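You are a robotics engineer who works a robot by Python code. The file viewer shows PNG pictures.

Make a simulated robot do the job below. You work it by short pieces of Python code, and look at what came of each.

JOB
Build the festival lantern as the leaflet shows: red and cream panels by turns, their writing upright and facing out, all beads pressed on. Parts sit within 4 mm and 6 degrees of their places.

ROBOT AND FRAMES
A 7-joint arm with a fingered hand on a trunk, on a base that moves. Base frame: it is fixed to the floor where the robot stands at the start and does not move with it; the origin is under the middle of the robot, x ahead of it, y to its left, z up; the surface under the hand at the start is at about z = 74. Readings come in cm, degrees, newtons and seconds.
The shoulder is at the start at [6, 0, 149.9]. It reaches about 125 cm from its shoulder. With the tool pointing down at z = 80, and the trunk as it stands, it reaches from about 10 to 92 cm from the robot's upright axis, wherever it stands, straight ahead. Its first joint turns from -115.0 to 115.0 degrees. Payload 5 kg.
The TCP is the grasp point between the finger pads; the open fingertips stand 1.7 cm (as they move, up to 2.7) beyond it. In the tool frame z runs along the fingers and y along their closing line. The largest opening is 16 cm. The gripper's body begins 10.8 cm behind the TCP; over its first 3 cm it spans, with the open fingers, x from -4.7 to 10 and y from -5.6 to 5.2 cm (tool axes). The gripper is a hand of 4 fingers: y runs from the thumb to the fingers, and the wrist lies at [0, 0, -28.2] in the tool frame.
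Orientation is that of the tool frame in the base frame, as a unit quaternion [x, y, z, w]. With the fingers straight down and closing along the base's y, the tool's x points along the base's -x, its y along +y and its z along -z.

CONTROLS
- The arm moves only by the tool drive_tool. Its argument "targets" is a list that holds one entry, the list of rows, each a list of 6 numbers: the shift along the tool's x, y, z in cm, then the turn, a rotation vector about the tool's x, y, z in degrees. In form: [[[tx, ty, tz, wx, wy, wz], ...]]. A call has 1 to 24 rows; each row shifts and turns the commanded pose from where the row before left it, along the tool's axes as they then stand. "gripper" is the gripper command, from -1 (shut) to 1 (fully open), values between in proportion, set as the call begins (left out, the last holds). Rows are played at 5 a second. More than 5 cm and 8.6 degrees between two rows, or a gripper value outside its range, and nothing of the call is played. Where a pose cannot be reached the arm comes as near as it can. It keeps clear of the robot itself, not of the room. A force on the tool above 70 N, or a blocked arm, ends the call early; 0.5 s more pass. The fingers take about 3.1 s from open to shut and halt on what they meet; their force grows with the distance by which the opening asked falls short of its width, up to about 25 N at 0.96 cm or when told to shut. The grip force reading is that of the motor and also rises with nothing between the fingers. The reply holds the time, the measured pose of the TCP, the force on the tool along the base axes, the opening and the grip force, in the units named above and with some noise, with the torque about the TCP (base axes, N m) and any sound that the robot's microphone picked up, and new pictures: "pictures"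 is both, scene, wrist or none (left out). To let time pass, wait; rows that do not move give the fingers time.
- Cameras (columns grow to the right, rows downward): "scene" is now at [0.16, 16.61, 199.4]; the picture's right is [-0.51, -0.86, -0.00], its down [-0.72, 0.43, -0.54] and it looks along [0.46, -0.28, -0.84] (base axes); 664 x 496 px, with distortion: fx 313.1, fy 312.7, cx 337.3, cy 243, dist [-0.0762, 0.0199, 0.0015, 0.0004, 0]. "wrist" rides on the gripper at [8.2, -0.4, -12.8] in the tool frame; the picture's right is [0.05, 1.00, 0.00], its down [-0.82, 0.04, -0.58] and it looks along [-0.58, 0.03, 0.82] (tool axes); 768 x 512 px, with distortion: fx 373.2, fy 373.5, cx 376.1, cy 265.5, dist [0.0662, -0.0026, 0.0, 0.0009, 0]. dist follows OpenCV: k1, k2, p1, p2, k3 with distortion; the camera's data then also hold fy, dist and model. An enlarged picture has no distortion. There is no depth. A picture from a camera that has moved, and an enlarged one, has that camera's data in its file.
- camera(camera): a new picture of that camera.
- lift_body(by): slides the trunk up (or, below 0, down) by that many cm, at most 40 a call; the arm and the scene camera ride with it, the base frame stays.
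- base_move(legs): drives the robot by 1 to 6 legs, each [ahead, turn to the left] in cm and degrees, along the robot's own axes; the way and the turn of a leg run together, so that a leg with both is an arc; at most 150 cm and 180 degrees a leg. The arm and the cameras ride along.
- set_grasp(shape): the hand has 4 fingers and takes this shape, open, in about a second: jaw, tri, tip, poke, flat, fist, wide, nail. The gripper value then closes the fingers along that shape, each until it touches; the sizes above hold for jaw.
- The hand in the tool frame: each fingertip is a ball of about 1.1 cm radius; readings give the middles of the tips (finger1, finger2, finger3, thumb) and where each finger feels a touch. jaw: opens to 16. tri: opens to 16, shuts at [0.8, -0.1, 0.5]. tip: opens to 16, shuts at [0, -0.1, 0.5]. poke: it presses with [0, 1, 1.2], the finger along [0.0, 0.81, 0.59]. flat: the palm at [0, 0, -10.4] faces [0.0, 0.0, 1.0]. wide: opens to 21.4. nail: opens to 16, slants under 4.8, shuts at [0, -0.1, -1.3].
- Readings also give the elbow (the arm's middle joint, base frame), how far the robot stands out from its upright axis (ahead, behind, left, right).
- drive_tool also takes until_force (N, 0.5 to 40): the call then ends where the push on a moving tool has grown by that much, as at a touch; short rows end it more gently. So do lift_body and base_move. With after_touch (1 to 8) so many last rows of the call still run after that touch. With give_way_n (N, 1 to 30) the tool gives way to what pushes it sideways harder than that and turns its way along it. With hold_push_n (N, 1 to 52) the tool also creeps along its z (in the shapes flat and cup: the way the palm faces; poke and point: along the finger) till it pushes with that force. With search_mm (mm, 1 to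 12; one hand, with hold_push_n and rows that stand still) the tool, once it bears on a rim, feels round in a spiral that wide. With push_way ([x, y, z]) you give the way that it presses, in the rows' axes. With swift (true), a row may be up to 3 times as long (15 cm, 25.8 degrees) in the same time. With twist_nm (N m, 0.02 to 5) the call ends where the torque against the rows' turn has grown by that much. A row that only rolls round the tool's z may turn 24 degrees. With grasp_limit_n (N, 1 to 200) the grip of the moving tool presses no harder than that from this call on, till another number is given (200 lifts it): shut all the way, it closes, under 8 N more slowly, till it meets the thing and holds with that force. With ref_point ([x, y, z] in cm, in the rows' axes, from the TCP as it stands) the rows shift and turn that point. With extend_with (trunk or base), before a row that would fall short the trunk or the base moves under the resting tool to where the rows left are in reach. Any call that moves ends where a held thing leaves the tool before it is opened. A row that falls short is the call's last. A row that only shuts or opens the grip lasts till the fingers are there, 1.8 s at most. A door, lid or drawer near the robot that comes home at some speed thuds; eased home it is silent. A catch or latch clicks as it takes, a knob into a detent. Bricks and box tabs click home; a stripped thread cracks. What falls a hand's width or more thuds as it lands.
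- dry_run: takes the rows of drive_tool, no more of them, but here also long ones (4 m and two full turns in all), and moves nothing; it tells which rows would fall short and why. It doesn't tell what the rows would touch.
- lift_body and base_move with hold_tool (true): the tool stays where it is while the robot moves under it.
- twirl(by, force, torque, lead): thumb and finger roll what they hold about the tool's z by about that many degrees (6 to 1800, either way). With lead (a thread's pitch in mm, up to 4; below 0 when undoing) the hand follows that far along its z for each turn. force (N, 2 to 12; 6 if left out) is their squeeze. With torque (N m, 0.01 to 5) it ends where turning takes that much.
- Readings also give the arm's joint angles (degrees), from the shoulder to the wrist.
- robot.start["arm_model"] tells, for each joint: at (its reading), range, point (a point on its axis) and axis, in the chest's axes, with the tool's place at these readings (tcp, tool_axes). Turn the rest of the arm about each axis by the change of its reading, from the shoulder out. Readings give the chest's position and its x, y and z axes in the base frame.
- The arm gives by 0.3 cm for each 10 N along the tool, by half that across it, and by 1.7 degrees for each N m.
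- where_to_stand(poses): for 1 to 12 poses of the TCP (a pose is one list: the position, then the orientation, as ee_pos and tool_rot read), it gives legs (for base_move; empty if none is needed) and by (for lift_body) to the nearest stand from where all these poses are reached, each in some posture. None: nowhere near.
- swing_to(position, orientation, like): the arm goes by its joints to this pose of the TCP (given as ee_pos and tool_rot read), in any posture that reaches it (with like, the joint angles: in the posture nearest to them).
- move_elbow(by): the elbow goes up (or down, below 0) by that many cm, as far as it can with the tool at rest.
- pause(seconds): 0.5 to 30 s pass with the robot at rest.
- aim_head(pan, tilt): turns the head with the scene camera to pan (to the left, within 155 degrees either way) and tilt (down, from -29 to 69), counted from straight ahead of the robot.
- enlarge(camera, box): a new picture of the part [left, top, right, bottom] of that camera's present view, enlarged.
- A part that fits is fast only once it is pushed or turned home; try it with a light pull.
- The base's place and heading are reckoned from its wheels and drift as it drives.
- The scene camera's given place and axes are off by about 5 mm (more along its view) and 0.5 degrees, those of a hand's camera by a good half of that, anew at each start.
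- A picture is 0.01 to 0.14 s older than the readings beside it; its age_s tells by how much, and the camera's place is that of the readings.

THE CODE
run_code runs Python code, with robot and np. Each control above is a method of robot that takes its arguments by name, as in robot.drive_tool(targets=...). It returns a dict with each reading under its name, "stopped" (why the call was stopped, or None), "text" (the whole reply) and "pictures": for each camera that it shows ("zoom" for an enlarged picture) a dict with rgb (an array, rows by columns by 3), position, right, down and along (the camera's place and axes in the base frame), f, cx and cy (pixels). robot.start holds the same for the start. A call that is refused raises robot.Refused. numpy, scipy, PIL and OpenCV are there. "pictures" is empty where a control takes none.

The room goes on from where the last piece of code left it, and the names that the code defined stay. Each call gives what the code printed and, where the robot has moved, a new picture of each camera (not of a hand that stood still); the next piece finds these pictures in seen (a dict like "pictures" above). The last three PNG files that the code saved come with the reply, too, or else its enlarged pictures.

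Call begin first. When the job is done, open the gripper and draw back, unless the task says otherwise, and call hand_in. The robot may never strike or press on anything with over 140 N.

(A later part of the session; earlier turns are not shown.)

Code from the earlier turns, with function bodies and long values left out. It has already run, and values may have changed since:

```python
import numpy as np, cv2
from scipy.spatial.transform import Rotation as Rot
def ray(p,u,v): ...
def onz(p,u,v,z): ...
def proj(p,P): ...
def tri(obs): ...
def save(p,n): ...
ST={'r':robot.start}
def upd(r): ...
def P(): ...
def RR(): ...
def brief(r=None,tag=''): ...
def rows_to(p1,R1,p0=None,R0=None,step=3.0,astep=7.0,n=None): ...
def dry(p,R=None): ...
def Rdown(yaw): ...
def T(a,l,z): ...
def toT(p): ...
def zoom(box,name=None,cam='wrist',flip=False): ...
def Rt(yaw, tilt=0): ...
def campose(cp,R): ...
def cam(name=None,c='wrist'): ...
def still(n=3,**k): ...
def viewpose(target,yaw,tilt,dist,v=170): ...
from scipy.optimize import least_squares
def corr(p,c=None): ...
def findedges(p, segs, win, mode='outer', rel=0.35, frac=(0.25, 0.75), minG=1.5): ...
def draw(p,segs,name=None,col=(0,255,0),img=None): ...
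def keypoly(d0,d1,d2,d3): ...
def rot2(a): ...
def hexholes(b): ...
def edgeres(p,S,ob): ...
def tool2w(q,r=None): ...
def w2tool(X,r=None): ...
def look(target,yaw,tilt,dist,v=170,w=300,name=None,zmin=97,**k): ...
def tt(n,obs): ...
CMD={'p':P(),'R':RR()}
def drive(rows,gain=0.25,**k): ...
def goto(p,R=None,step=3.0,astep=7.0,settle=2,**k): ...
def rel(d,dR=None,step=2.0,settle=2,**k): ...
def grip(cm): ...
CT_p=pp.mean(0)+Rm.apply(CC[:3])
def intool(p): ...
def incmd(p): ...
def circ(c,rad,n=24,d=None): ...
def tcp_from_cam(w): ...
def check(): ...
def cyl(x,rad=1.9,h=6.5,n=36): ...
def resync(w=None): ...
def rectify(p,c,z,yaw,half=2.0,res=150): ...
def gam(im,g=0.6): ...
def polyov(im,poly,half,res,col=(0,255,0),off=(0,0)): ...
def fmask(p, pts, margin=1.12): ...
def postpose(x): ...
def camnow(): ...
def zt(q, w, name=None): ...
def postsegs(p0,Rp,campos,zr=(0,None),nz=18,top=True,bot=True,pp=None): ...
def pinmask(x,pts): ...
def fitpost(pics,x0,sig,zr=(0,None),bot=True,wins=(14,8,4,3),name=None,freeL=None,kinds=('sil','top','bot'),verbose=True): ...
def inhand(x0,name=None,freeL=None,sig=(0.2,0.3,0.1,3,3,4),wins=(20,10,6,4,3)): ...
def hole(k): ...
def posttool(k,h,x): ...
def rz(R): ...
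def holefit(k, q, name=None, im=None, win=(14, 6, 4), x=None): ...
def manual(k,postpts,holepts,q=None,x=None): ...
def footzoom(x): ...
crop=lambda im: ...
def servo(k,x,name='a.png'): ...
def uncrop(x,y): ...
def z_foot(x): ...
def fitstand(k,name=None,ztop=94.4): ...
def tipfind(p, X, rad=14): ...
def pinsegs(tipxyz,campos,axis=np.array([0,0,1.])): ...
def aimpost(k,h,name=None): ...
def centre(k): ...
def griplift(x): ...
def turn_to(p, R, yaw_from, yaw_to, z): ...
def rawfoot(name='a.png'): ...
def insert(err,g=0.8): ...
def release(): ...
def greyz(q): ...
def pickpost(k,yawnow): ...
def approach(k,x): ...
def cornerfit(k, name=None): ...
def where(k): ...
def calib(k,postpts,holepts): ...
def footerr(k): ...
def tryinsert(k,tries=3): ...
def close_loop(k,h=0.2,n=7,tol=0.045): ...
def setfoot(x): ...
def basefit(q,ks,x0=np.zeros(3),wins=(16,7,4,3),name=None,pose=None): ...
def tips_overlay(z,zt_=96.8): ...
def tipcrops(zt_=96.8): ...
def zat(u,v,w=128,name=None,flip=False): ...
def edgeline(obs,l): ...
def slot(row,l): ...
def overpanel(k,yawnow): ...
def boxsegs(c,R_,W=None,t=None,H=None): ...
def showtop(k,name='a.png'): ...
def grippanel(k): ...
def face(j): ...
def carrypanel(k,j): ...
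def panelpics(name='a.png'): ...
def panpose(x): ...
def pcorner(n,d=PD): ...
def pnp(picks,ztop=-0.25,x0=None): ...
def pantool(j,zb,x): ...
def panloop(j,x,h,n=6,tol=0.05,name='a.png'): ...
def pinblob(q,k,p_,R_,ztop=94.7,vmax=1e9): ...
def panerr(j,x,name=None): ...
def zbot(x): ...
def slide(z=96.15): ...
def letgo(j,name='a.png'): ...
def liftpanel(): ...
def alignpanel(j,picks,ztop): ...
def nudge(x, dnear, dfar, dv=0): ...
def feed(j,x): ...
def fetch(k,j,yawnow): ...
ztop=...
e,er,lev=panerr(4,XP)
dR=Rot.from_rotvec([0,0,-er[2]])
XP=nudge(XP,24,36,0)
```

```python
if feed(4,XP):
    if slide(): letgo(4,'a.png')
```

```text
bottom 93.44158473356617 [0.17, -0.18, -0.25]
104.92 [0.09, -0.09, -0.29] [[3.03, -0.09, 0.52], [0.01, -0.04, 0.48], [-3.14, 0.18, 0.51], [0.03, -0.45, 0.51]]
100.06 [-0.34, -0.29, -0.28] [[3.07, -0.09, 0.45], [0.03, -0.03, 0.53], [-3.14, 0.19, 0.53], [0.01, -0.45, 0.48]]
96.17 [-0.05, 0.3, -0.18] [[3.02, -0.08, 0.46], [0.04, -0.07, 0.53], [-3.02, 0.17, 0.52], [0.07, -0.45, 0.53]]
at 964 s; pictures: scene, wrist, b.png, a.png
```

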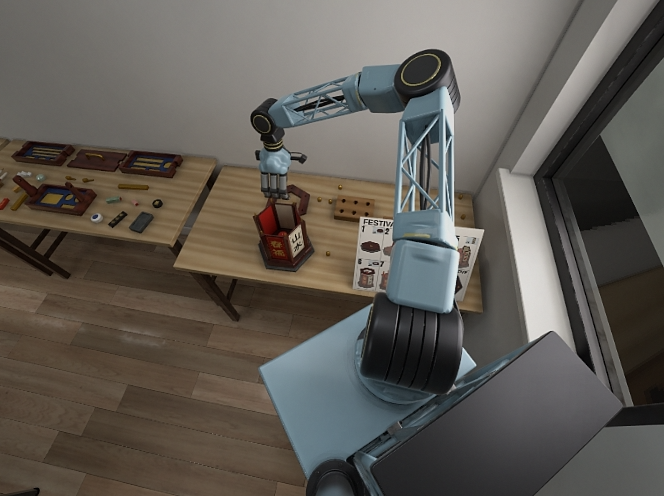

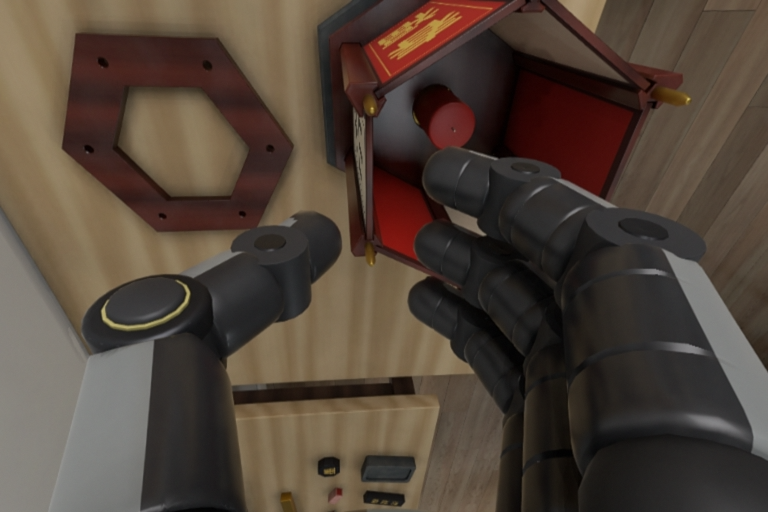

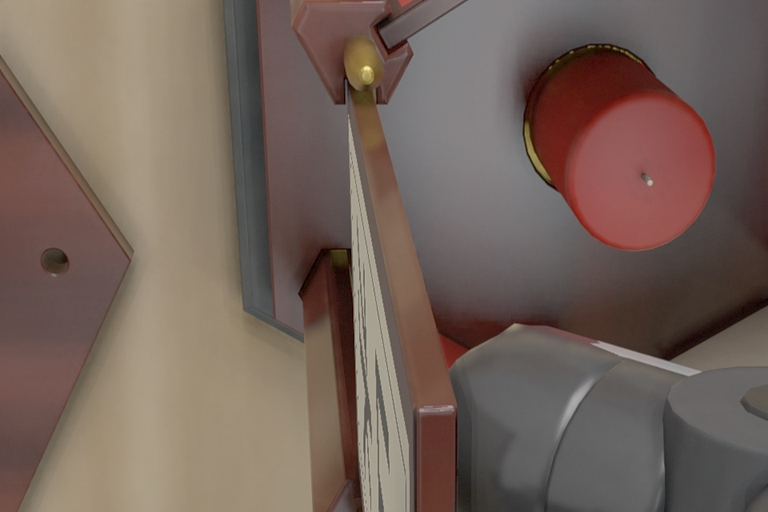

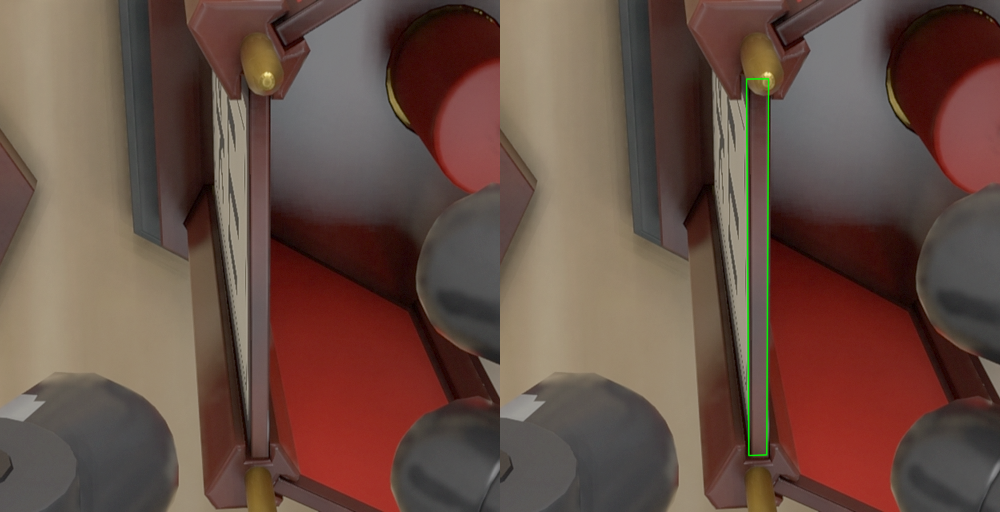

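```python
goto([*CMD['p'][:2],108],settle=0)
turn_to(T(68,50,108),Rdown(51.3),142.1,51.3,108)
r=upd(robot.lift_body(by=-10,hold_tool=True)); resync(); print(r['joint angles'],r['chest position'],toT(r['elbow']))
still(1,gripper=1); still(2)
RC=T(78.6,49.7,75)
goto(T(78,50,104),Rdown(51.3),settle=0); r=goto(T(79,49.7,92),Rdown(51.3),settle=3); print(r['joint angles'],toT(r['elbow']))
w=corr(cam()); u=proj(w,RC); RG1=corr(zat(u[0],u[1],420,'a.png'))
goto(T(79,52,104),Rdown(51.3),settle=0); turn_to(T(79,58,102),Rdown(-38.7),51.3,-38.7,103); r=goto(T(79,58,100),Rdown(-38.7),settle=3)
w=corr(cam()); u=proj(w,RC); RG2=corr(zat(u[0],u[1],300,'b.png'))
```

```text
[33.8, 57.8, 56.2, 79.6, -48.8, 68.7, -24.1] [-0.09, -0.01, 125.83] [ 47.49  10.74 150.64]
[28.5, 75.0, 50.4, 59.3, -54.3, 66.4, -33.5] [ 52.4   15.65 136.03]
at 983 s; pictures: scene, wrist, a.png, b.png
```

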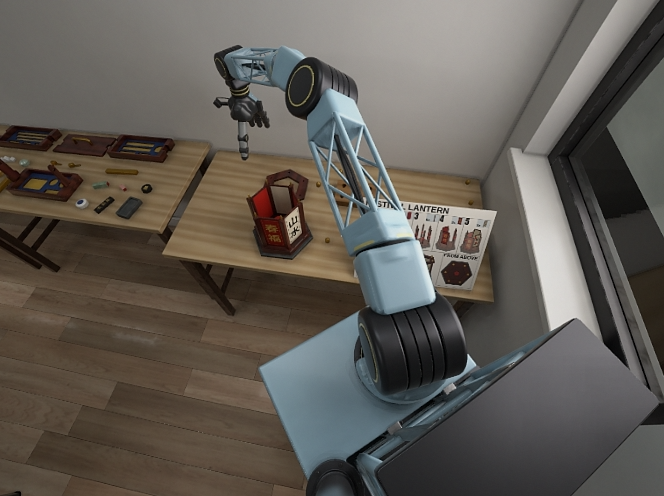

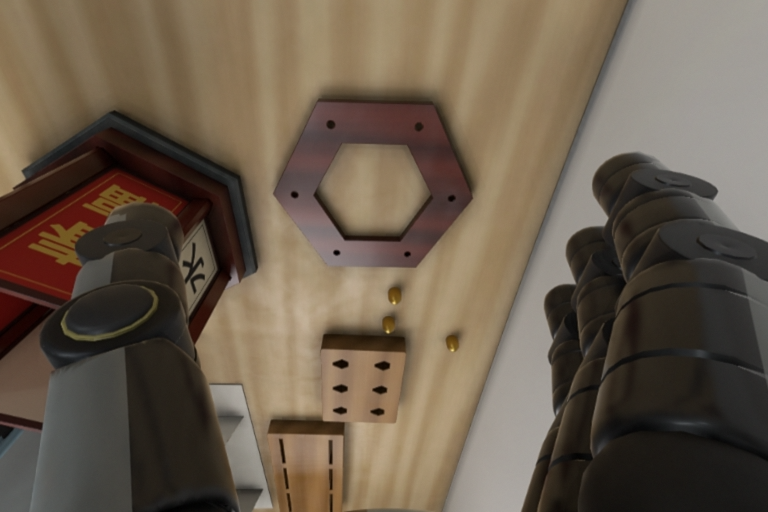

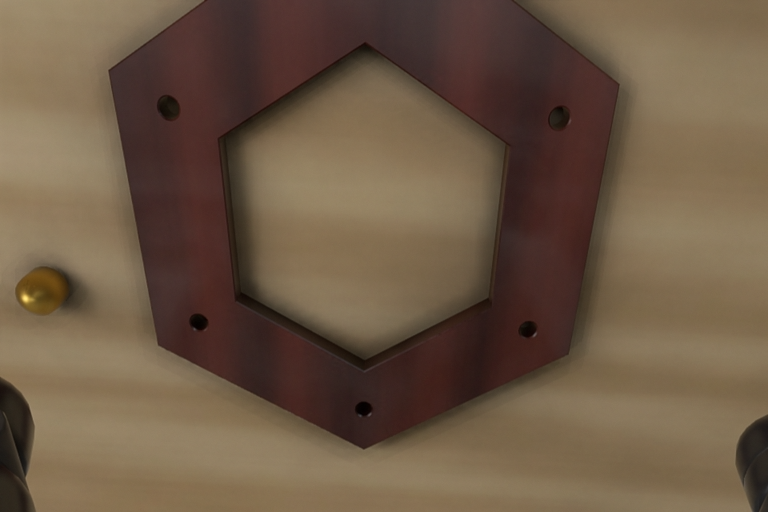

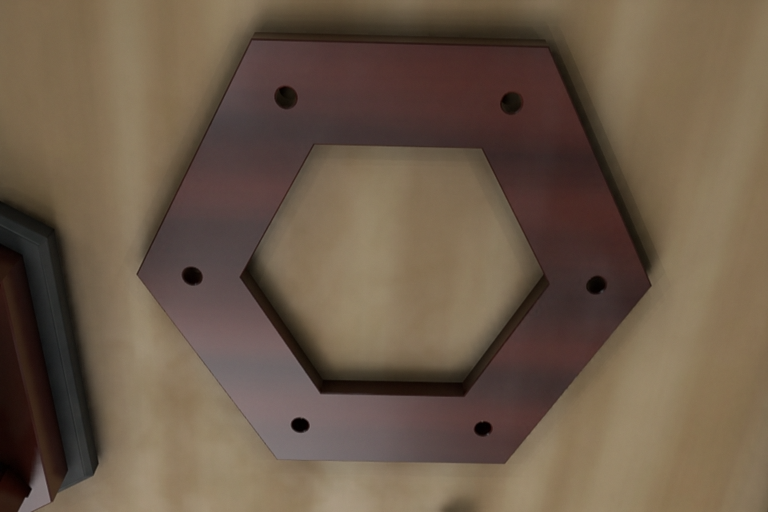

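```python
Hs=[tt(n,[(RG1,*a),(RG2,*b_)]) for n,a,b_ in [('-,-',(168,107),(300,425)),('-,+',(559,117),(286,97)),('+,-',(199,322),(483,428)),('+,+',(528,329),(511,102)),('++',(364,408),(596,285))]]
Cs=[tt(n,[(RG1,*a),(RG2,*b_)]) for n,a,b_ in [('o-,-',(109,71),(276,458)),('o-,+',(619,86),(252,41)),('o+,-',(158,345),(506,463)),('o+,+',(568,354),(548,47)),('o++',(364,448),(651,286))]]
tt('inner top ++',[(RG1,365,371),(RG2,549,283)]); tt('inner bot ++',[(RG1,365,358),(RG2,542,276)])
tt('inner top +-',[(RG1,235,301),(RG2,465,395)]); tt('inner bot +-',[(RG1,241,293),(RG2,462,382)])
def ringsegs(x,Ro=10.7,Ri=6.3,holes=True,n=6):
    # x: centre(3), yaw of a vertex ; CCW from above
    S=[];K=[]
    for nm,Rr in (('o',Ro),('i',Ri)):
        V=np.array([Rr*rot2(x[3]+60*k)[:,0] for k in range(7)])
        for k in range(6):
            for i in range(n): S.append([np.r_[V[k]+(V[k+1]-V[k])*i/n,0],np.r_[V[k]+(V[k+1]-V[k])*(i+1)/n,0]]); K.append((nm,k))
    return np.array(S)+x[:3],K
H6=[onz(RG2,*uv,75.1) for uv in [(596,285),(511,102),(286,97),(192,276),(300,425),(483,428)]]
c6=np.mean(H6,0); print(toT(c6),[round(np.linalg.norm(h-c6),2) for h in H6],[round(np.degrees(np.arctan2(*(h-c6)[1::-1])),1) for h in H6])
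print('hole dia',np.linalg.norm(onz(RG2,274,97,75.1)-onz(RG2,298,97,75.1)))
Zr=corr(zat(331,124,128,'a.png'))
```

```text
-,- [74.84 41.46 75.48] [0.1, 0.1]
-,+ [74.6  56.02 75.41] [0.08, 0.08]
+,- [83.28 41.58 75.37] [0.09, 0.09]
+,+ [83.01 56.19 75.41] [0.07, 0.07]
++ [87.34 48.96 75.41] [0.1, 0.1]
o-,- [73.72 39.54 75.51] [0.05, 0.05]
o-,+ [73.47 57.97 75.64] [0.07, 0.07]
o+,- [84.57 39.52 75.16] [0.11, 0.11]
o+,+ [84.13 58.19 75.45] [0.07, 0.07]
o++ [89.66 48.99 75.36] [0.11, 0.11]
inner top ++ [85.36 48.97 75.43] [0.09, 0.09]
inner bot ++ [85.15 48.92 74.61] [0.13, 0.13]
inner top +- [82.32 43.22 75.2 ] [0.1, 0.1]
inner bot +- [82.24 43.36 74.35] [0.06, 0.06]
[79.  48.6 75.1] [np.float64(8.5), np.float64(8.52), np.float64(8.5), np.float64(8.5), np.float64(8.52), np.float64(8.5)] [np.float64(-37.8), np.float64(22.5), np.float64(82.2), np.float64(142.3), np.float64(-157.6), np.float64(-97.6)]
hole dia 0.9015335221389355
at 983 s; pictures: a.png
```

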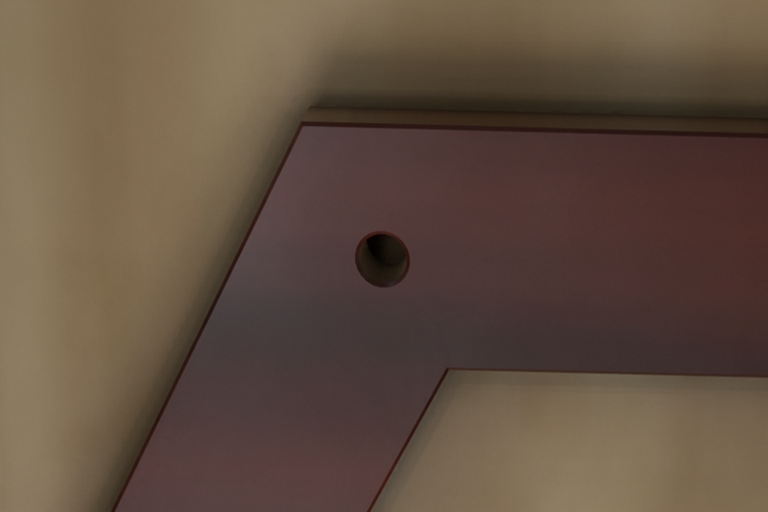

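```python
RC=T(79.0,48.7,75.1); RPHI=-37.7
goto([*CMD['p'][:2],104],settle=0); turn_to(RC,Rdown(52.3),-38.7,52.3,104)
r=goto(RC+[0,0,15],Rdown(52.3),step=2,settle=2)
r=upd(robot.set_grasp(shape='wide')); still(4); r=ST['r']; print(r['fingertips'],r['finger_gap'])
for g in [0.85,0.72,0.6,0.9]:
    still(1,gripper=g); r=still(4); print(g,r['fingertips'],r['finger_gap'])
print(r['joint angles'])
```

```text
[[3.07, 11.93, -1.15], [0.03, 11.64, -1.14], [-3.02, 11.92, -1.18], [-0.04, -11.92, -1.65]] 21.38
0.85 [[2.93, 10.92, -0.66], [0.0, 10.92, -0.57], [-3.01, 10.91, -0.7], [-0.05, -11.1, -0.79]] 19.81
0.72 [[3.04, 10.31, -0.2], [0.01, 10.26, -0.08], [-3.08, 10.24, -0.1], [-0.02, -10.5, -0.26]] 18.38
0.6 [[3.05, 9.58, 0.4], [0.02, 9.56, 0.42], [-3.02, 9.63, 0.38], [0.06, -9.79, 0.11]] 16.66
0.9 [[2.96, 11.11, -0.8], [0.0, 11.19, -0.81], [-3.04, 11.28, -0.75], [0.0, -11.4, -1.07]] 20.2
[29.4, 75.3, 49.2, 60.9, -54.2, 64.3, -34.4]
at 1000 s; pictures: scene, wrist
```

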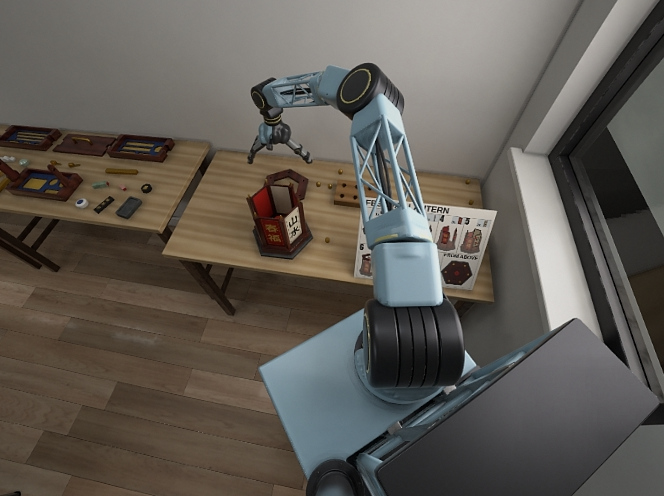

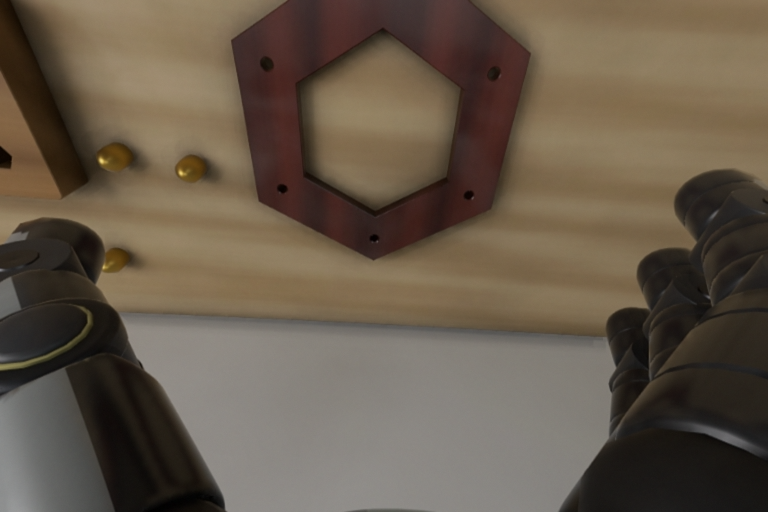

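```python
RD=dict(Ro=10.72,Ri=6.33,t=1.0)
def ringmodel(x,n=6):
    # tool frame: centre of top face, rotvec(deg). vertices along tool x at zero rotation
    R_=Rot.from_rotvec(np.radians(x[3:6])); S=[];K=[]
    cl=R_.inv().apply(CT_p-x[:3])
    for nm,Rr,sg in (('o',x[6],1),('i',x[7],-1)):
        V=np.array([Rr*rot2(60*k)[:,0] for k in range(7)])
        for k in range(6):
            nrm=sg*rot2(60*k+30)[:,0]; back=nrm@(cl[:2]-V[k])<0
            for i in range(n): S.append([np.r_[V[k]+(V[k+1]-V[k])*i/n,0],np.r_[V[k]+(V[k+1]-V[k])*(i+1)/n,0]]); K.append((nm,k,back))
    return R_.apply(np.array(S).reshape(-1,3)).reshape(-1,2,3)+x[:3],K
def ringfit(q,x0,sig,wins=(10,5,3),name=None,skip=None):
    x=np.r_[x0[:6],RD['Ro'],RD['Ri']]; x00=x.copy(); sig=np.r_[sig,0.03,0.03] if len(sig)==6 else np.array(sig)
    for wn in wins:
        S,K=ringmodel(x); ob=[o for o in findedges(q,S,wn,'max',frac=(0.1,0.9),minG=2.5) if K[o[0]][2] and not (skip and skip(S[o[0]].mean(0)))]
        s=least_squares(lambda x:np.r_[edgeres(q,ringmodel(x)[0],ob)*2,(x-x00)/sig],x,loss='soft_l1'); x=s.x
    print('ring',x,'med',np.median(np.abs(s.fun[:-8])).round(2)/2,'n',len(ob))
    if name:
        im=draw(q,ringmodel(x)[0],img=gam(q['rgb'],0.75))
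        for o in ob: cv2.circle(im,(int(round(o[1][0])),int(round(o[1][1]))),2,(255,255,0),-1)
        save(im,name)
    return x
def aimring(name=None):
    w,p_,R_=camnow(); x0=np.r_[R_.inv().apply(RC-p_),np.degrees((R_.inv()*Rdown(RPHI+90)).as_rotvec())]
    x=ringfit(intool(w),x0,[0.4,0.4,0.1,0.1,0.1,1],name=name); c=p_+R_.apply(x[:3]); print('centre',toT(c),'tcp',toT(p_)); return x,c-p_
still(1,gripper=0.83); still(3)
r=goto(RC+[0,0,6],Rdown(52.3),step=1.5,settle=3,until_force=4); x,d=aimring('a.png')
r=rel([d[0],d[1],-4],step=1,settle=3,until_force=3); x,d=aimring('b.png'); print(toT(d),r['finger_gap'],r['fingertips'],r['joint angles'],toT(r['elbow']))
```

```text
ring [ 0.04 -0.09  5.69 -0.01  0.09 -0.24 10.71  6.41] med 0.215 n 41
centre [78.73 48.76 75.15] tcp [78.75 48.83 80.84]
ring [ 0.04  0.12  1.77 -0.11  0.04 -0.33 10.71  6.41] med 0.25 n 41
centre [78.81 48.78 75.32] tcp [78.84 48.66 77.09]
[-0.03  0.13 -1.77] 19.58 [[2.92, 10.9, -0.56], [-0.01, 10.8, -0.59], [-3.05, 10.8, -0.58], [-0.01, -11.03, -0.65]] [26.9, 84.4, 45.8, 55.7, -56.6, 58.5, -35.2] [ 53.07  17.09 127.19]
at 1008 s; pictures: scene, wrist, a.png, b.png
```

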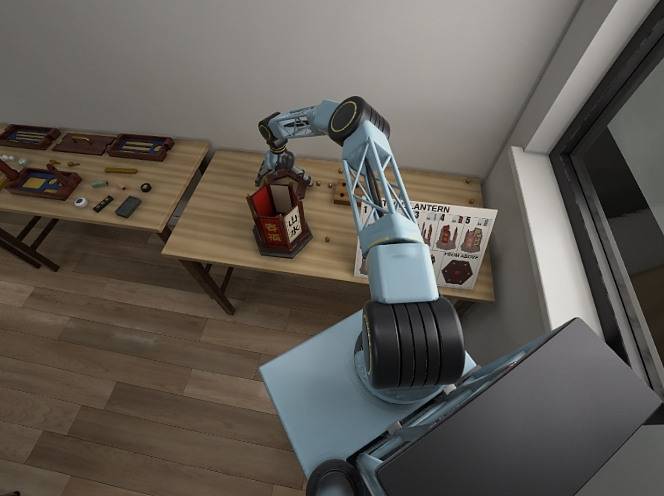

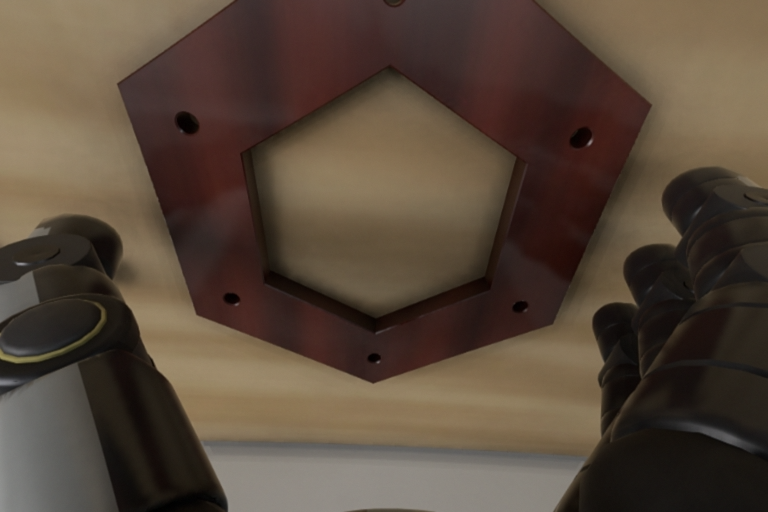

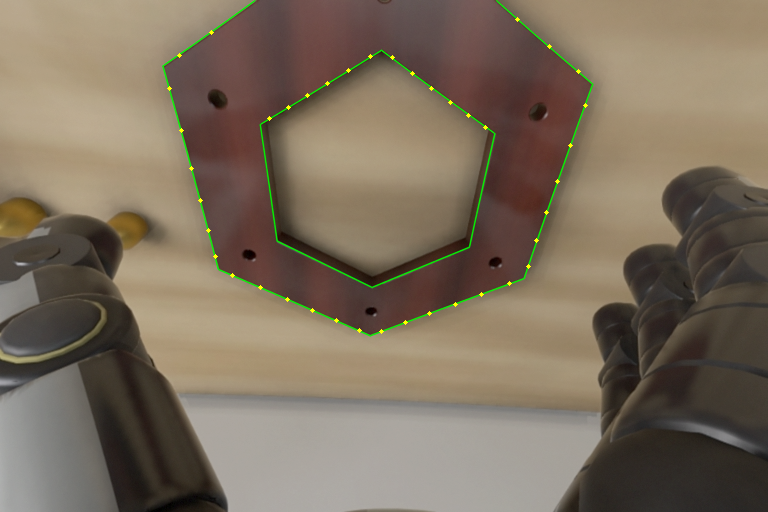

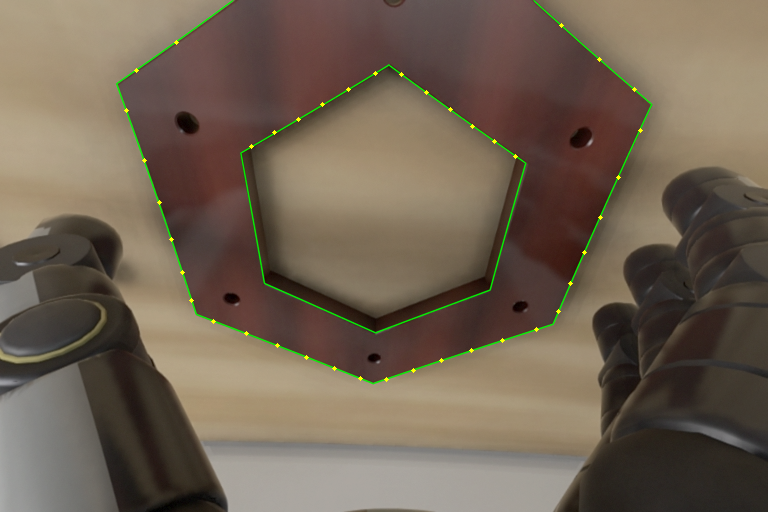

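```python
RD.update(Ro=10.71,Ri=6.41)
print('bead',toT(onz(RG1,42,291,75)))
r=rel([d[0],d[1],0],dR=Rot.from_euler('z',0.3,degrees=True),settle=2)
r=rel([0,0,-3.0],step=0.15,settle=0,until_force=3); r=still(3); check(); print(r['touch'] if 'touch' in r else None,r['mean force'],r['fingertips'])
x,d=aimring('a.png')
```

```text
bead [82.19 34.89 75.  ]
STOPPED/RESYNC: stopped in row 20: the force on the tool changed by as much as was asked; the commanded pose now lies on the row's line, as far along as the tool got [ 0.06  0.01  0.38 -0.01 -0.3   0.11] []
cmd [78.94 48.76 74.37] read [79.01 48.78 74.44] cam [78.86 48.75 74.3 ] rot err cam [-0.  0. -0.] F [0.3, -1.1, 1.9] gap 19.68 0.0
[None, None, None, [0.05, -11.12, 0.4]] [0.06, 0.18, 1.77] [[3.01, 10.8, -0.54], [-0.01, 10.85, -0.62], [-3.05, 10.8, -0.58], [-0.04, -11.14, -0.82]]
ring [-0.02 -0.07 -0.8  -0.09  0.03  0.14 10.71  6.41] med 0.295 n 41
centre [78.88 48.68 75.1 ] tcp [78.86 48.75 74.3 ]
at 1014 s; pictures: scene, wrist, a.png
```

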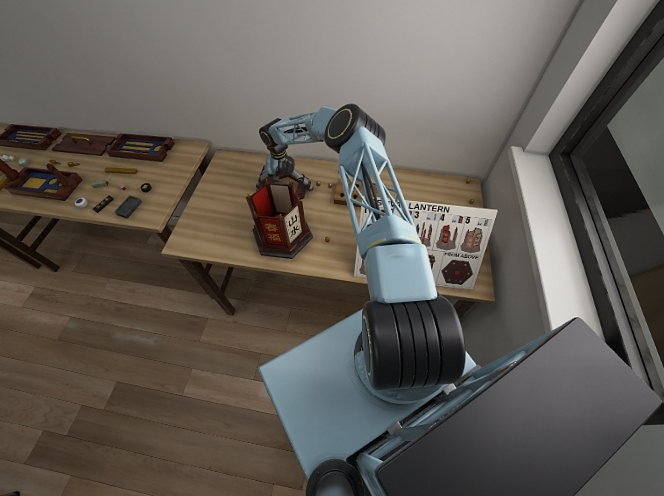

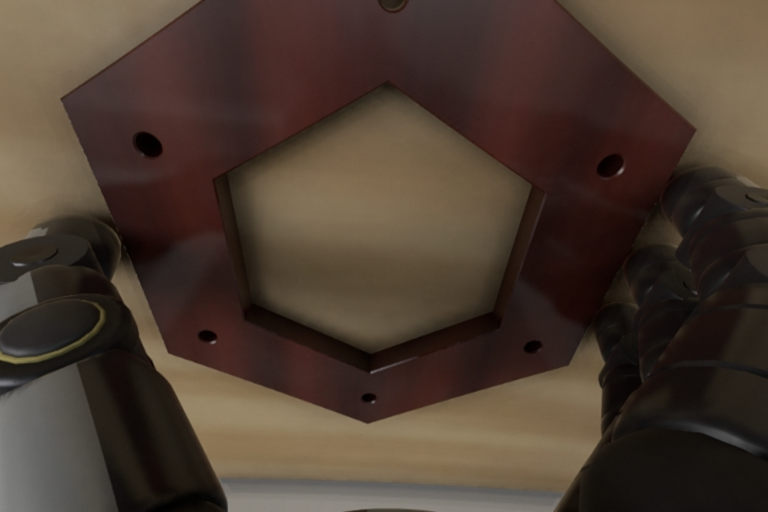

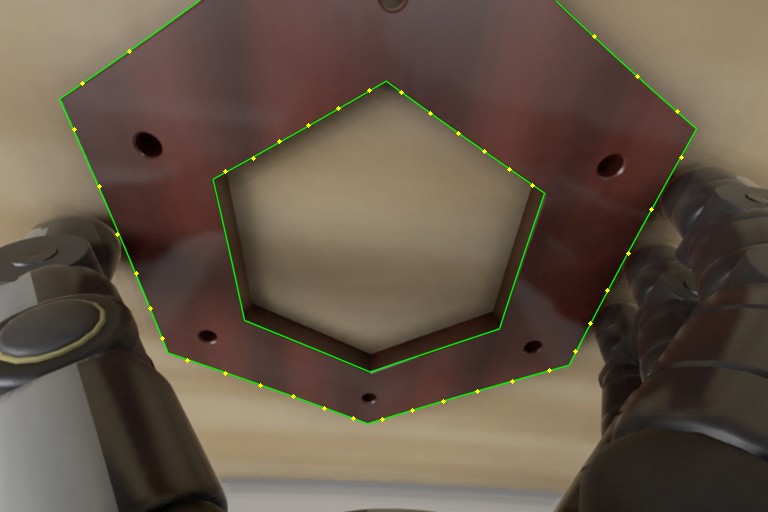

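```python
r=rel([0,0,0.33],settle=2)
r=still(1,gripper=0.55,grasp_limit_n=14); r=still(5); print(r['fingertips'],r.get('touch'),r['mean force'],r['finger_gap'],r['grip_force'])
x,d=aimring()
def ringhand(x0,name=None,sig=(0.3,0.3,0.3,2,2,1),wins=(12,6,3)):
    return ringfit(intool(cam()),x0,list(sig)+[0.003,0.003],wins=wins,name=name)
r=rel([0,0,1.5],step=0.2,settle=3); print(r['fingertips'],r.get('touch'),r['mean force'],r['finger_gap'],r['grip_force'])
XR=ringhand(x)
for i in range(3):
    r=upd(robot.pause(seconds=4)); XR=ringhand(XR,'a.png'); print(r.get('touch'),r['grip_force'],r['mean force'])
```

```text
[[2.97, 10.45, -0.27], [-0.06, 10.38, -0.15], [-2.96, 10.38, -0.12], [0.02, -10.37, -0.34]] [[2.99, 9.53, -0.41], [0.01, 9.48, -0.3], [-2.97, 9.56, -0.51], [0.0, -9.45, -0.29]] [-0.46, -0.22, 3.35] 18.82 13.7
ring [ 0.01  0.01 -0.4  -0.35 -0.03  0.17 10.72  6.41] med 0.26 n 40
centre [78.85 48.69 75.22] tcp [78.86 48.68 74.82]
[[2.96, 10.27, -0.15], [-0.06, 10.27, -0.21], [-2.96, 10.26, -0.14], [0.06, -10.41, -0.42]] [[2.95, 9.37, -0.31], [0.03, 9.44, -0.4], [-2.93, 9.42, -0.41], [0.02, -9.44, -0.42]] [-0.23, 0.3, -2.08] 19.01 13.8
ring [ 0.01 -0.03 -0.41 -0.12 -0.36  0.23 10.71  6.41] med 0.195 n 40
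ring [ 0.07 -0.   -0.15 -0.29 -2.04  0.13 10.71  6.41] med 0.145 n 18
[[3.01, 9.11, 1.4], [0.03, 9.02, 1.38], [-3.08, 9.16, 1.47], [0.04, -9.43, 1.39]] 0.5 [-0.23, -0.24, 2.92]
ring [ 0.22 -0.35  0.12 -0.76 -2.66  0.29 10.71  6.41] med 0.3 n 23
[[2.98, 9.05, 1.34], [0.01, 9.1, 1.44], None, [-0.01, -9.57, 1.39]] 0.7 [0.79, 0.56, 6.43]
ring [ 0.16 -0.32  0.5  -2.56 -3.54 -0.08 10.71  6.41] med 0.375 n 25
[[2.99, 9.17, 1.39], [-0.04, 9.11, 1.3], None, [0.03, -9.6, 1.41]] 0.4 [0.78, 0.64, 6.44]
at 1032 s; pictures: scene, wrist, a.png
```

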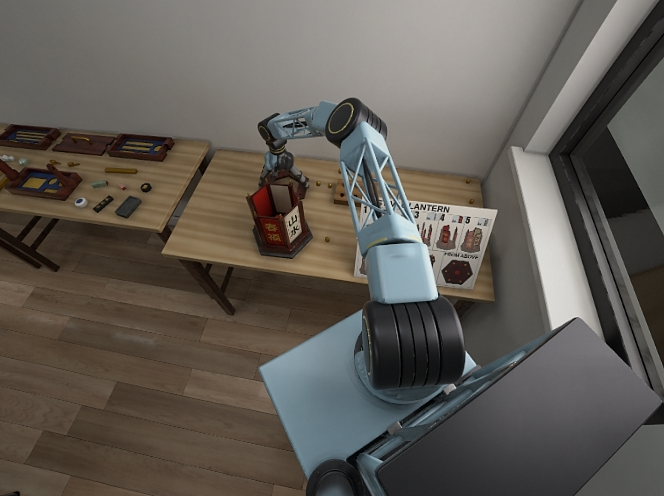

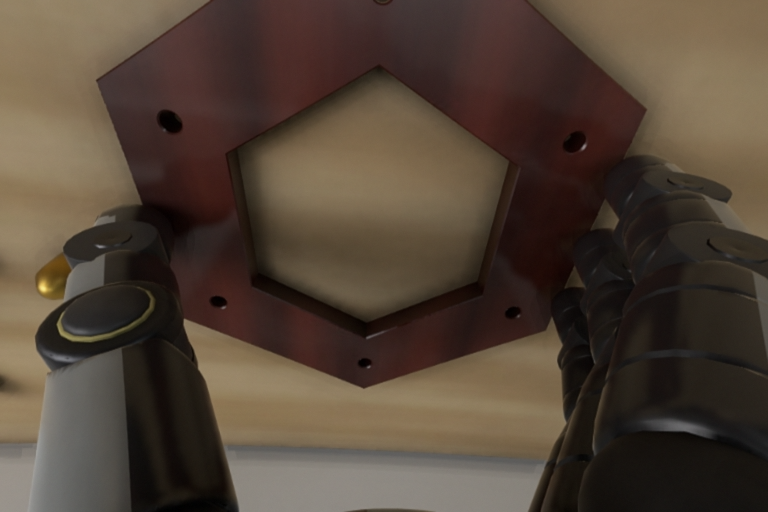

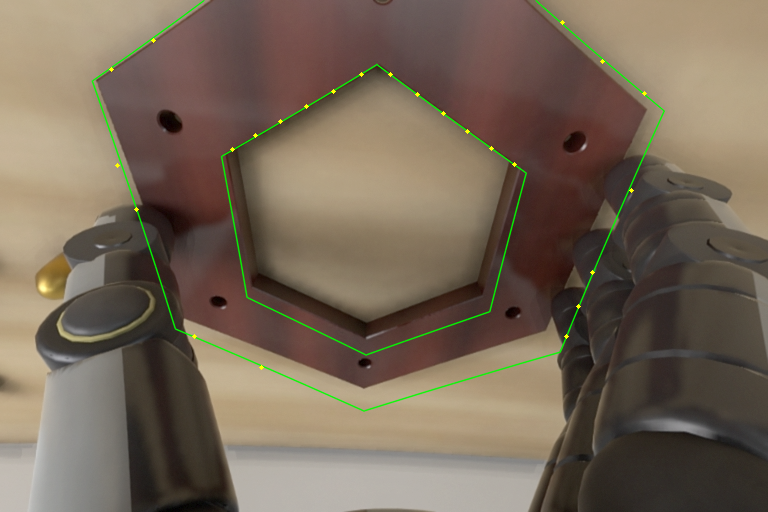

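```python
resync(); r=rel([0,0,5],step=0.6,settle=1); r=goto(T(79,48.7,88),Rdown(52.3),settle=3)
x,d=aimring('a.png'); w,p_,R_=camnow(); RC=np.r_[(p_+d)[:2],75.15]; print(toT(RC))
r=upd(robot.set_grasp(shape='nail')); print(r['fingertips'],r['finger_gap'])
ims=[]
for g in [5.5,4.7,3.7,2.0]:
    still(1,gripper=grip(g)); r=still(4); print(g,r['fingertips'],r['finger_gap']); ims.append(gam(zat(376,262,330)['rgb'],0.6)[60:460])
save(np.concatenate([np.concatenate(ims[:2],1),np.concatenate(ims[2:],1)],0),'b.png')
```

```text
STOPPED/RESYNC: stopped in row 4: the held thing left the tool; the commanded pose is now the measured one [-0.   -0.01 -4.39  0.06  0.16  0.17] []
ring [-0.22  0.04 12.81 -0.13 -0.06 -0.15 10.73  6.42] med 0.21 n 41
centre [78.95 48.6  75.33] tcp [78.74 48.53 88.13]
[78.95 48.6  75.15]
[[3.03, 12.39, -1.38], [-0.04, 8.96, 0.67], [-2.98, 12.28, -1.36], [-0.03, -9.36, 0.37]] 15.99
5.5 [[2.96, 12.51, -1.45], [-0.02, 3.73, -0.7], [-3.05, 12.48, -1.46], [-0.04, -4.02, -0.94]] 5.42
4.7 [[2.99, 12.36, -1.31], [-0.08, 3.34, -1.2], [-2.99, 12.23, -1.19], [-0.01, -3.52, -1.46]] 4.8
3.7 [[2.93, 12.25, -1.19], [0.0, 2.86, -1.19], [-2.99, 12.4, -1.36], [-0.02, -3.14, -1.42]] 3.75
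2.0 [[3.02, 11.56, -0.71], [-0.02, 2.06, -1.24], [-3.03, 12.51, -1.53], [-0.08, -2.29, -1.37]] 2.07
at 1046 s; pictures: scene, wrist, a.png, b.png
```

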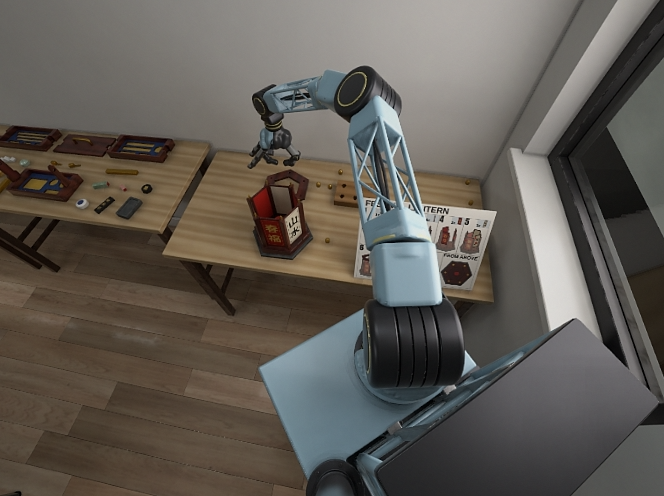

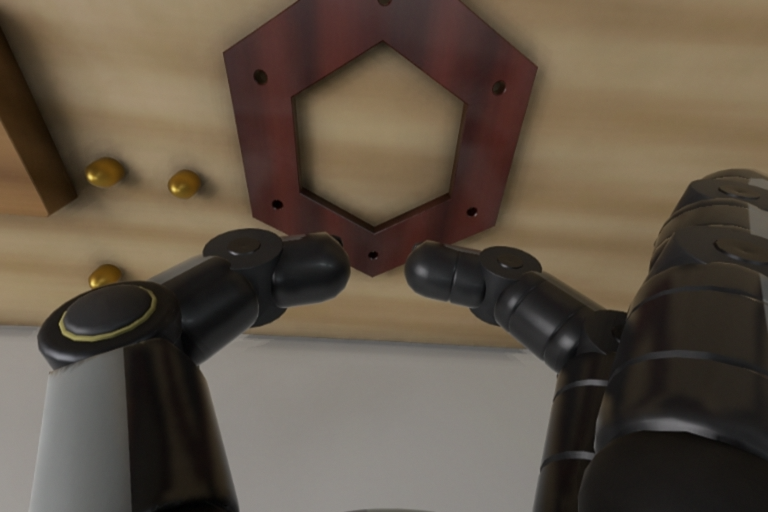

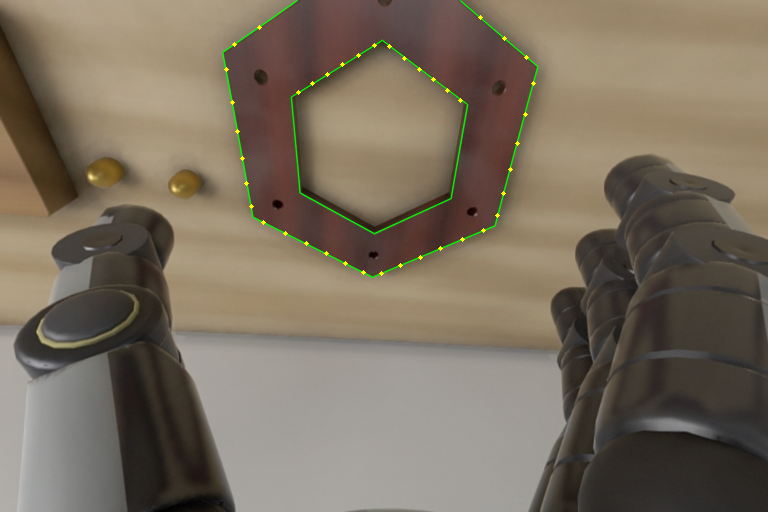

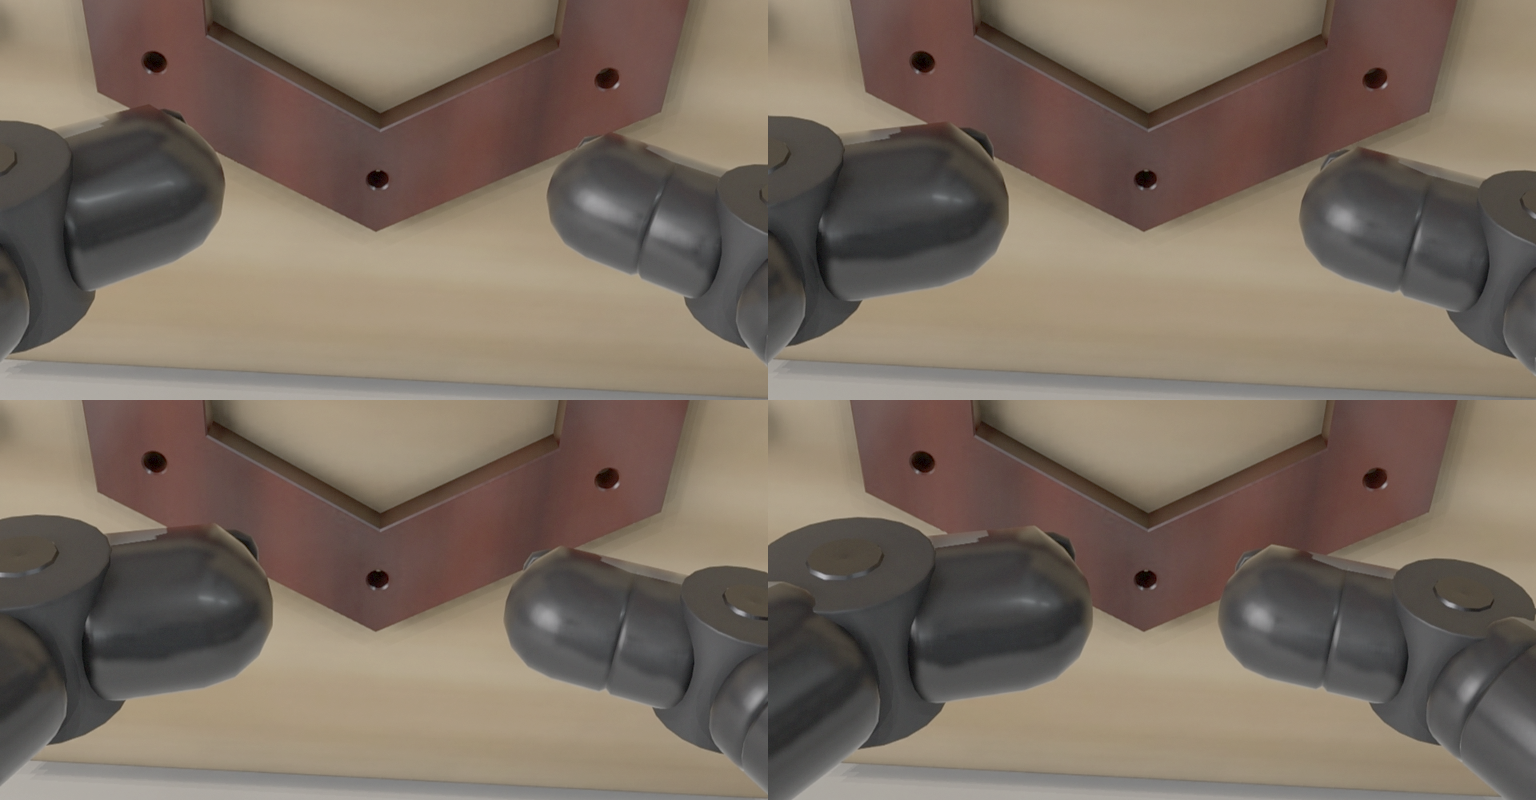

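```python
r=upd(robot.set_grasp(shape='wide')); still(2); still(1,gripper=0.83); still(3)
def downonring(press=0.25):
    r=goto(RC+[0,0,2.2],Rdown(52.5),step=1.2,settle=3,until_force=4); x,d=aimring()
    r=rel([d[0],d[1],0],settle=2)
    r=rel([0,0,-3.6],step=0.15,settle=0,until_force=3); r=still(3); print(r.get('touch'),r['mean force'])
    r=rel([0,0,press],settle=2)
downonring(0.25)
r=still(1,gripper=-1,grasp_limit_n=6)
for i in range(4):
    r=still(3); print(r['t'],r['finger_gap'],r['grip_force'],r['mean force'],r['fingertips'][1],r['fingertips'][3],r.get('touch'))
x,d=aimring()
r=rel([0,0,0.8],step=0.2,settle=1); XR=x
def watch(n,rows=3):
    global XR
    for i in range(n):
        r=still(rows); print(r['t'],r['finger_gap'],r['grip_force'],r['mean force'][2],r['fingertips'][1],r['fingertips'][3],end=' ')
        XR=ringhand(XR,sig=(0.3,0.3,0.5,3,3,1))
        if r['grip_force']<2: break
watch(14)
```

```text
ring [-0.06  0.06  2.16 -0.27 -0.26  0.3  10.71  6.41] med 0.28 n 41
centre [78.94 48.54 75.18] tcp [78.88 48.48 77.33]
STOPPED/RESYNC: stopped in row 23: the force on the tool changed by as much as was asked; the commanded pose now lies on the row's line, as far along as the tool got [0.1  0.04 0.52 0.11 0.05 0.12] []
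[None, [0.0, 10.84, 0.4], [-2.96, 10.84, 0.38], [-0.05, -11.05, 0.37]] [0.09, 0.32, 1.5]
1063.4 18.41 6.3 [-0.42, 0.05, 5.01] [-0.02, 10.36, -0.25] [0.01, -10.54, -0.39] [[2.96, 9.53, -0.21], [-0.05, 9.51, -0.33], [-3.02, 9.74, -0.1], [0.0, -9.57, -0.23]]
1064.1 18.41 6.0 [-0.32, -0.41, 4.73] [-0.02, 10.36, -0.25] [0.01, -10.54, -0.39] [[2.99, 9.57, -0.21], [-0.03, 9.49, -0.32], [-2.96, 9.68, -0.08], [-0.01, -9.61, -0.15]]
1064.8 18.41 6.2 [-0.35, -0.29, 4.64] [-0.02, 10.36, -0.25] [0.01, -10.54, -0.39] [[3.04, 9.56, -0.26], [0.06, 9.49, -0.29], [-3.01, 9.81, -0.08], [0.03, -9.61, -0.17]]
1065.5 18.44 6.1 [-0.15, 0.02, 4.53] [-0.02, 10.36, -0.25] [0.01, -10.54, -0.39] [[3.08, 9.62, -0.22], [0.07, 9.56, -0.2], [-3.04, 9.58, -0.12], [-0.05, -9.61, -0.2]]
ring [ 0.04 -0.07 -0.41 -0.38 -0.22  0.32 10.72  6.41] med 0.24 n 40
centre [78.91 48.55 75.2 ] tcp [78.94 48.62 74.79]
1067.4 18.35 5.9 1.0 [-0.03, 10.23, -0.02] [0.03, -10.35, -0.25] ring [ 0.03 -0.11  0.19 -0.39 -0.35  0.54 10.71  6.41] med 0.22 n 41
1068.1 18.35 5.9 0.9 [-0.03, 10.23, -0.02] [0.03, -10.35, -0.25] ring [ 0.03 -0.11  0.21 -0.39 -0.35  0.54 10.71  6.41] med 0.235 n 41
1068.8 18.35 5.7 1.17 [-0.03, 10.23, -0.02] [0.03, -10.35, -0.25] ring [ 0.03 -0.11  0.21 -0.4  -0.35  0.54 10.71  6.41] med 0.19 n 40
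1069.5 18.35 6.0 1.02 [-0.03, 10.23, -0.02] [0.03, -10.35, -0.25] ring [ 0.03 -0.11  0.21 -0.39 -0.35  0.54 10.71  6.41] med 0.215 n 41
1070.2 18.23 6.1 1.19 [-0.03, 10.23, -0.02] [0.03, -10.35, -0.25] ring [ 0.03 -0.13  0.23 -0.4  -0.34  0.56 10.71  6.41] med 0.25 n 41
1070.9 18.23 6.4 1.4 [-0.03, 10.23, -0.02] [0.03, -10.35, -0.25] ring [ 0.03 -0.12  0.23 -0.41 -0.34  0.56 10.71  6.41] med 0.21 n 41
1071.6 18.23 6.4 1.73 [-0.03, 10.23, -0.02] [0.03, -10.36, -0.24] ring [ 0.03 -0.12  0.23 -0.42 -0.34  0.56 10.71  6.41] med 0.175 n 41
1072.3 18.23 5.7 1.73 [-0.03, 10.23, -0.02] [0.03, -10.36, -0.24] ring [ 0.03 -0.12  0.23 -0.41 -0.34  0.56 10.71  6.41] med 0.18 n 41
1073.0 18.22 5.8 1.57 [-0.03, 10.23, -0.02] [0.03, -10.36, -0.24] ring [ 0.03 -0.12  0.23 -0.42 -0.34  0.56 10.71  6.41] med 0.185 n 41
1073.7 18.22 5.8 1.84 [-0.03, 10.23, -0.02] [0.03, -10.36, -0.24] ring [ 0.03 -0.12  0.23 -0.41 -0.34  0.56 10.71  6.41] med 0.185 n 41
1074.8 18.0 6.1 1.91 [-0.03, 10.23, -0.02] [0.03, -10.36, -0.24] ring [ 0.03 -0.13  0.28 -0.29 -0.3   0.55 10.71  6.41] med 0.21 n 40
1075.4 17.96 6.1 3.02 [-0.04, 10.1, -0.09] [0.03, -10.36, -0.24] ring [ 0.03 -0.14  0.29 -0.2  -0.27  0.55 10.71  6.41] med 0.195 n 40
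1076.1 17.96 6.2 2.64 [-0.04, 10.1, -0.09] [0.03, -10.36, -0.24] ring [ 0.03 -0.14  0.29 -0.2  -0.27  0.55 10.71  6.41] med 0.205 n 40
1077.0 17.97 6.3 2.79 [-0.04, 10.1, -0.09] [0.03, -10.36, -0.24] ring [ 0.03 -0.14  0.29 -0.19 -0.28  0.55 10.71  6.41] med 0.2 n 41
at 1077 s; pictures: scene, wrist
```

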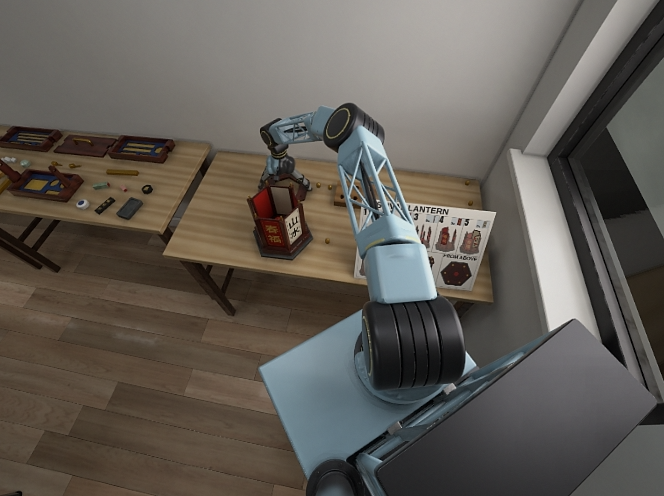

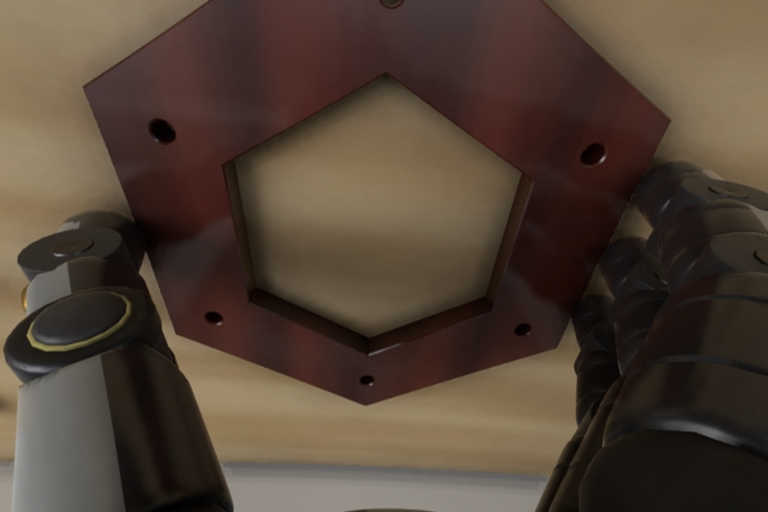

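```python
r=still(1,gripper=0.88,grasp_limit_n=14); still(3); resync()
r=rel([0,0,4],step=0.8,settle=1); r=goto(T(79,48.7,86),Rdown(52.3),settle=3)
x,d=aimring(); w,p_,R_=camnow(); RC=np.r_[(p_+d)[:2],75.15]; print(toT(RC))
goto(T(80,48.7,106),Rdown(52.3),settle=0)
turn_to(T(80,47,106),Rdown(-127.7),52.3,-127.7,106)
R=Rt(-127.7,-12); r=goto(T(77.5,47,88),R,step=1.5,settle=3,until_force=4); print(r['joint angles'],toT(r['elbow']))
w=corr(cam()); u=proj(w,T(64.5,47,75)); PL1=corr(zat(u[0],u[1],160,'a.png'))
```

```text
ring [ 0.1  -0.29 10.75 -0.54  0.22  0.63 10.72  6.43] med 0.195 n 40
centre [79.06 48.52 75.35] tcp [79.1  48.88 86.1 ]
[79.06 48.52 75.15]
[17.9, 73.4, 19.4, 50.9, -14.2, 68.3, 123.8] [ 50.04  22.4  135.65]
at 1098 s; pictures: scene, wrist, a.png
```

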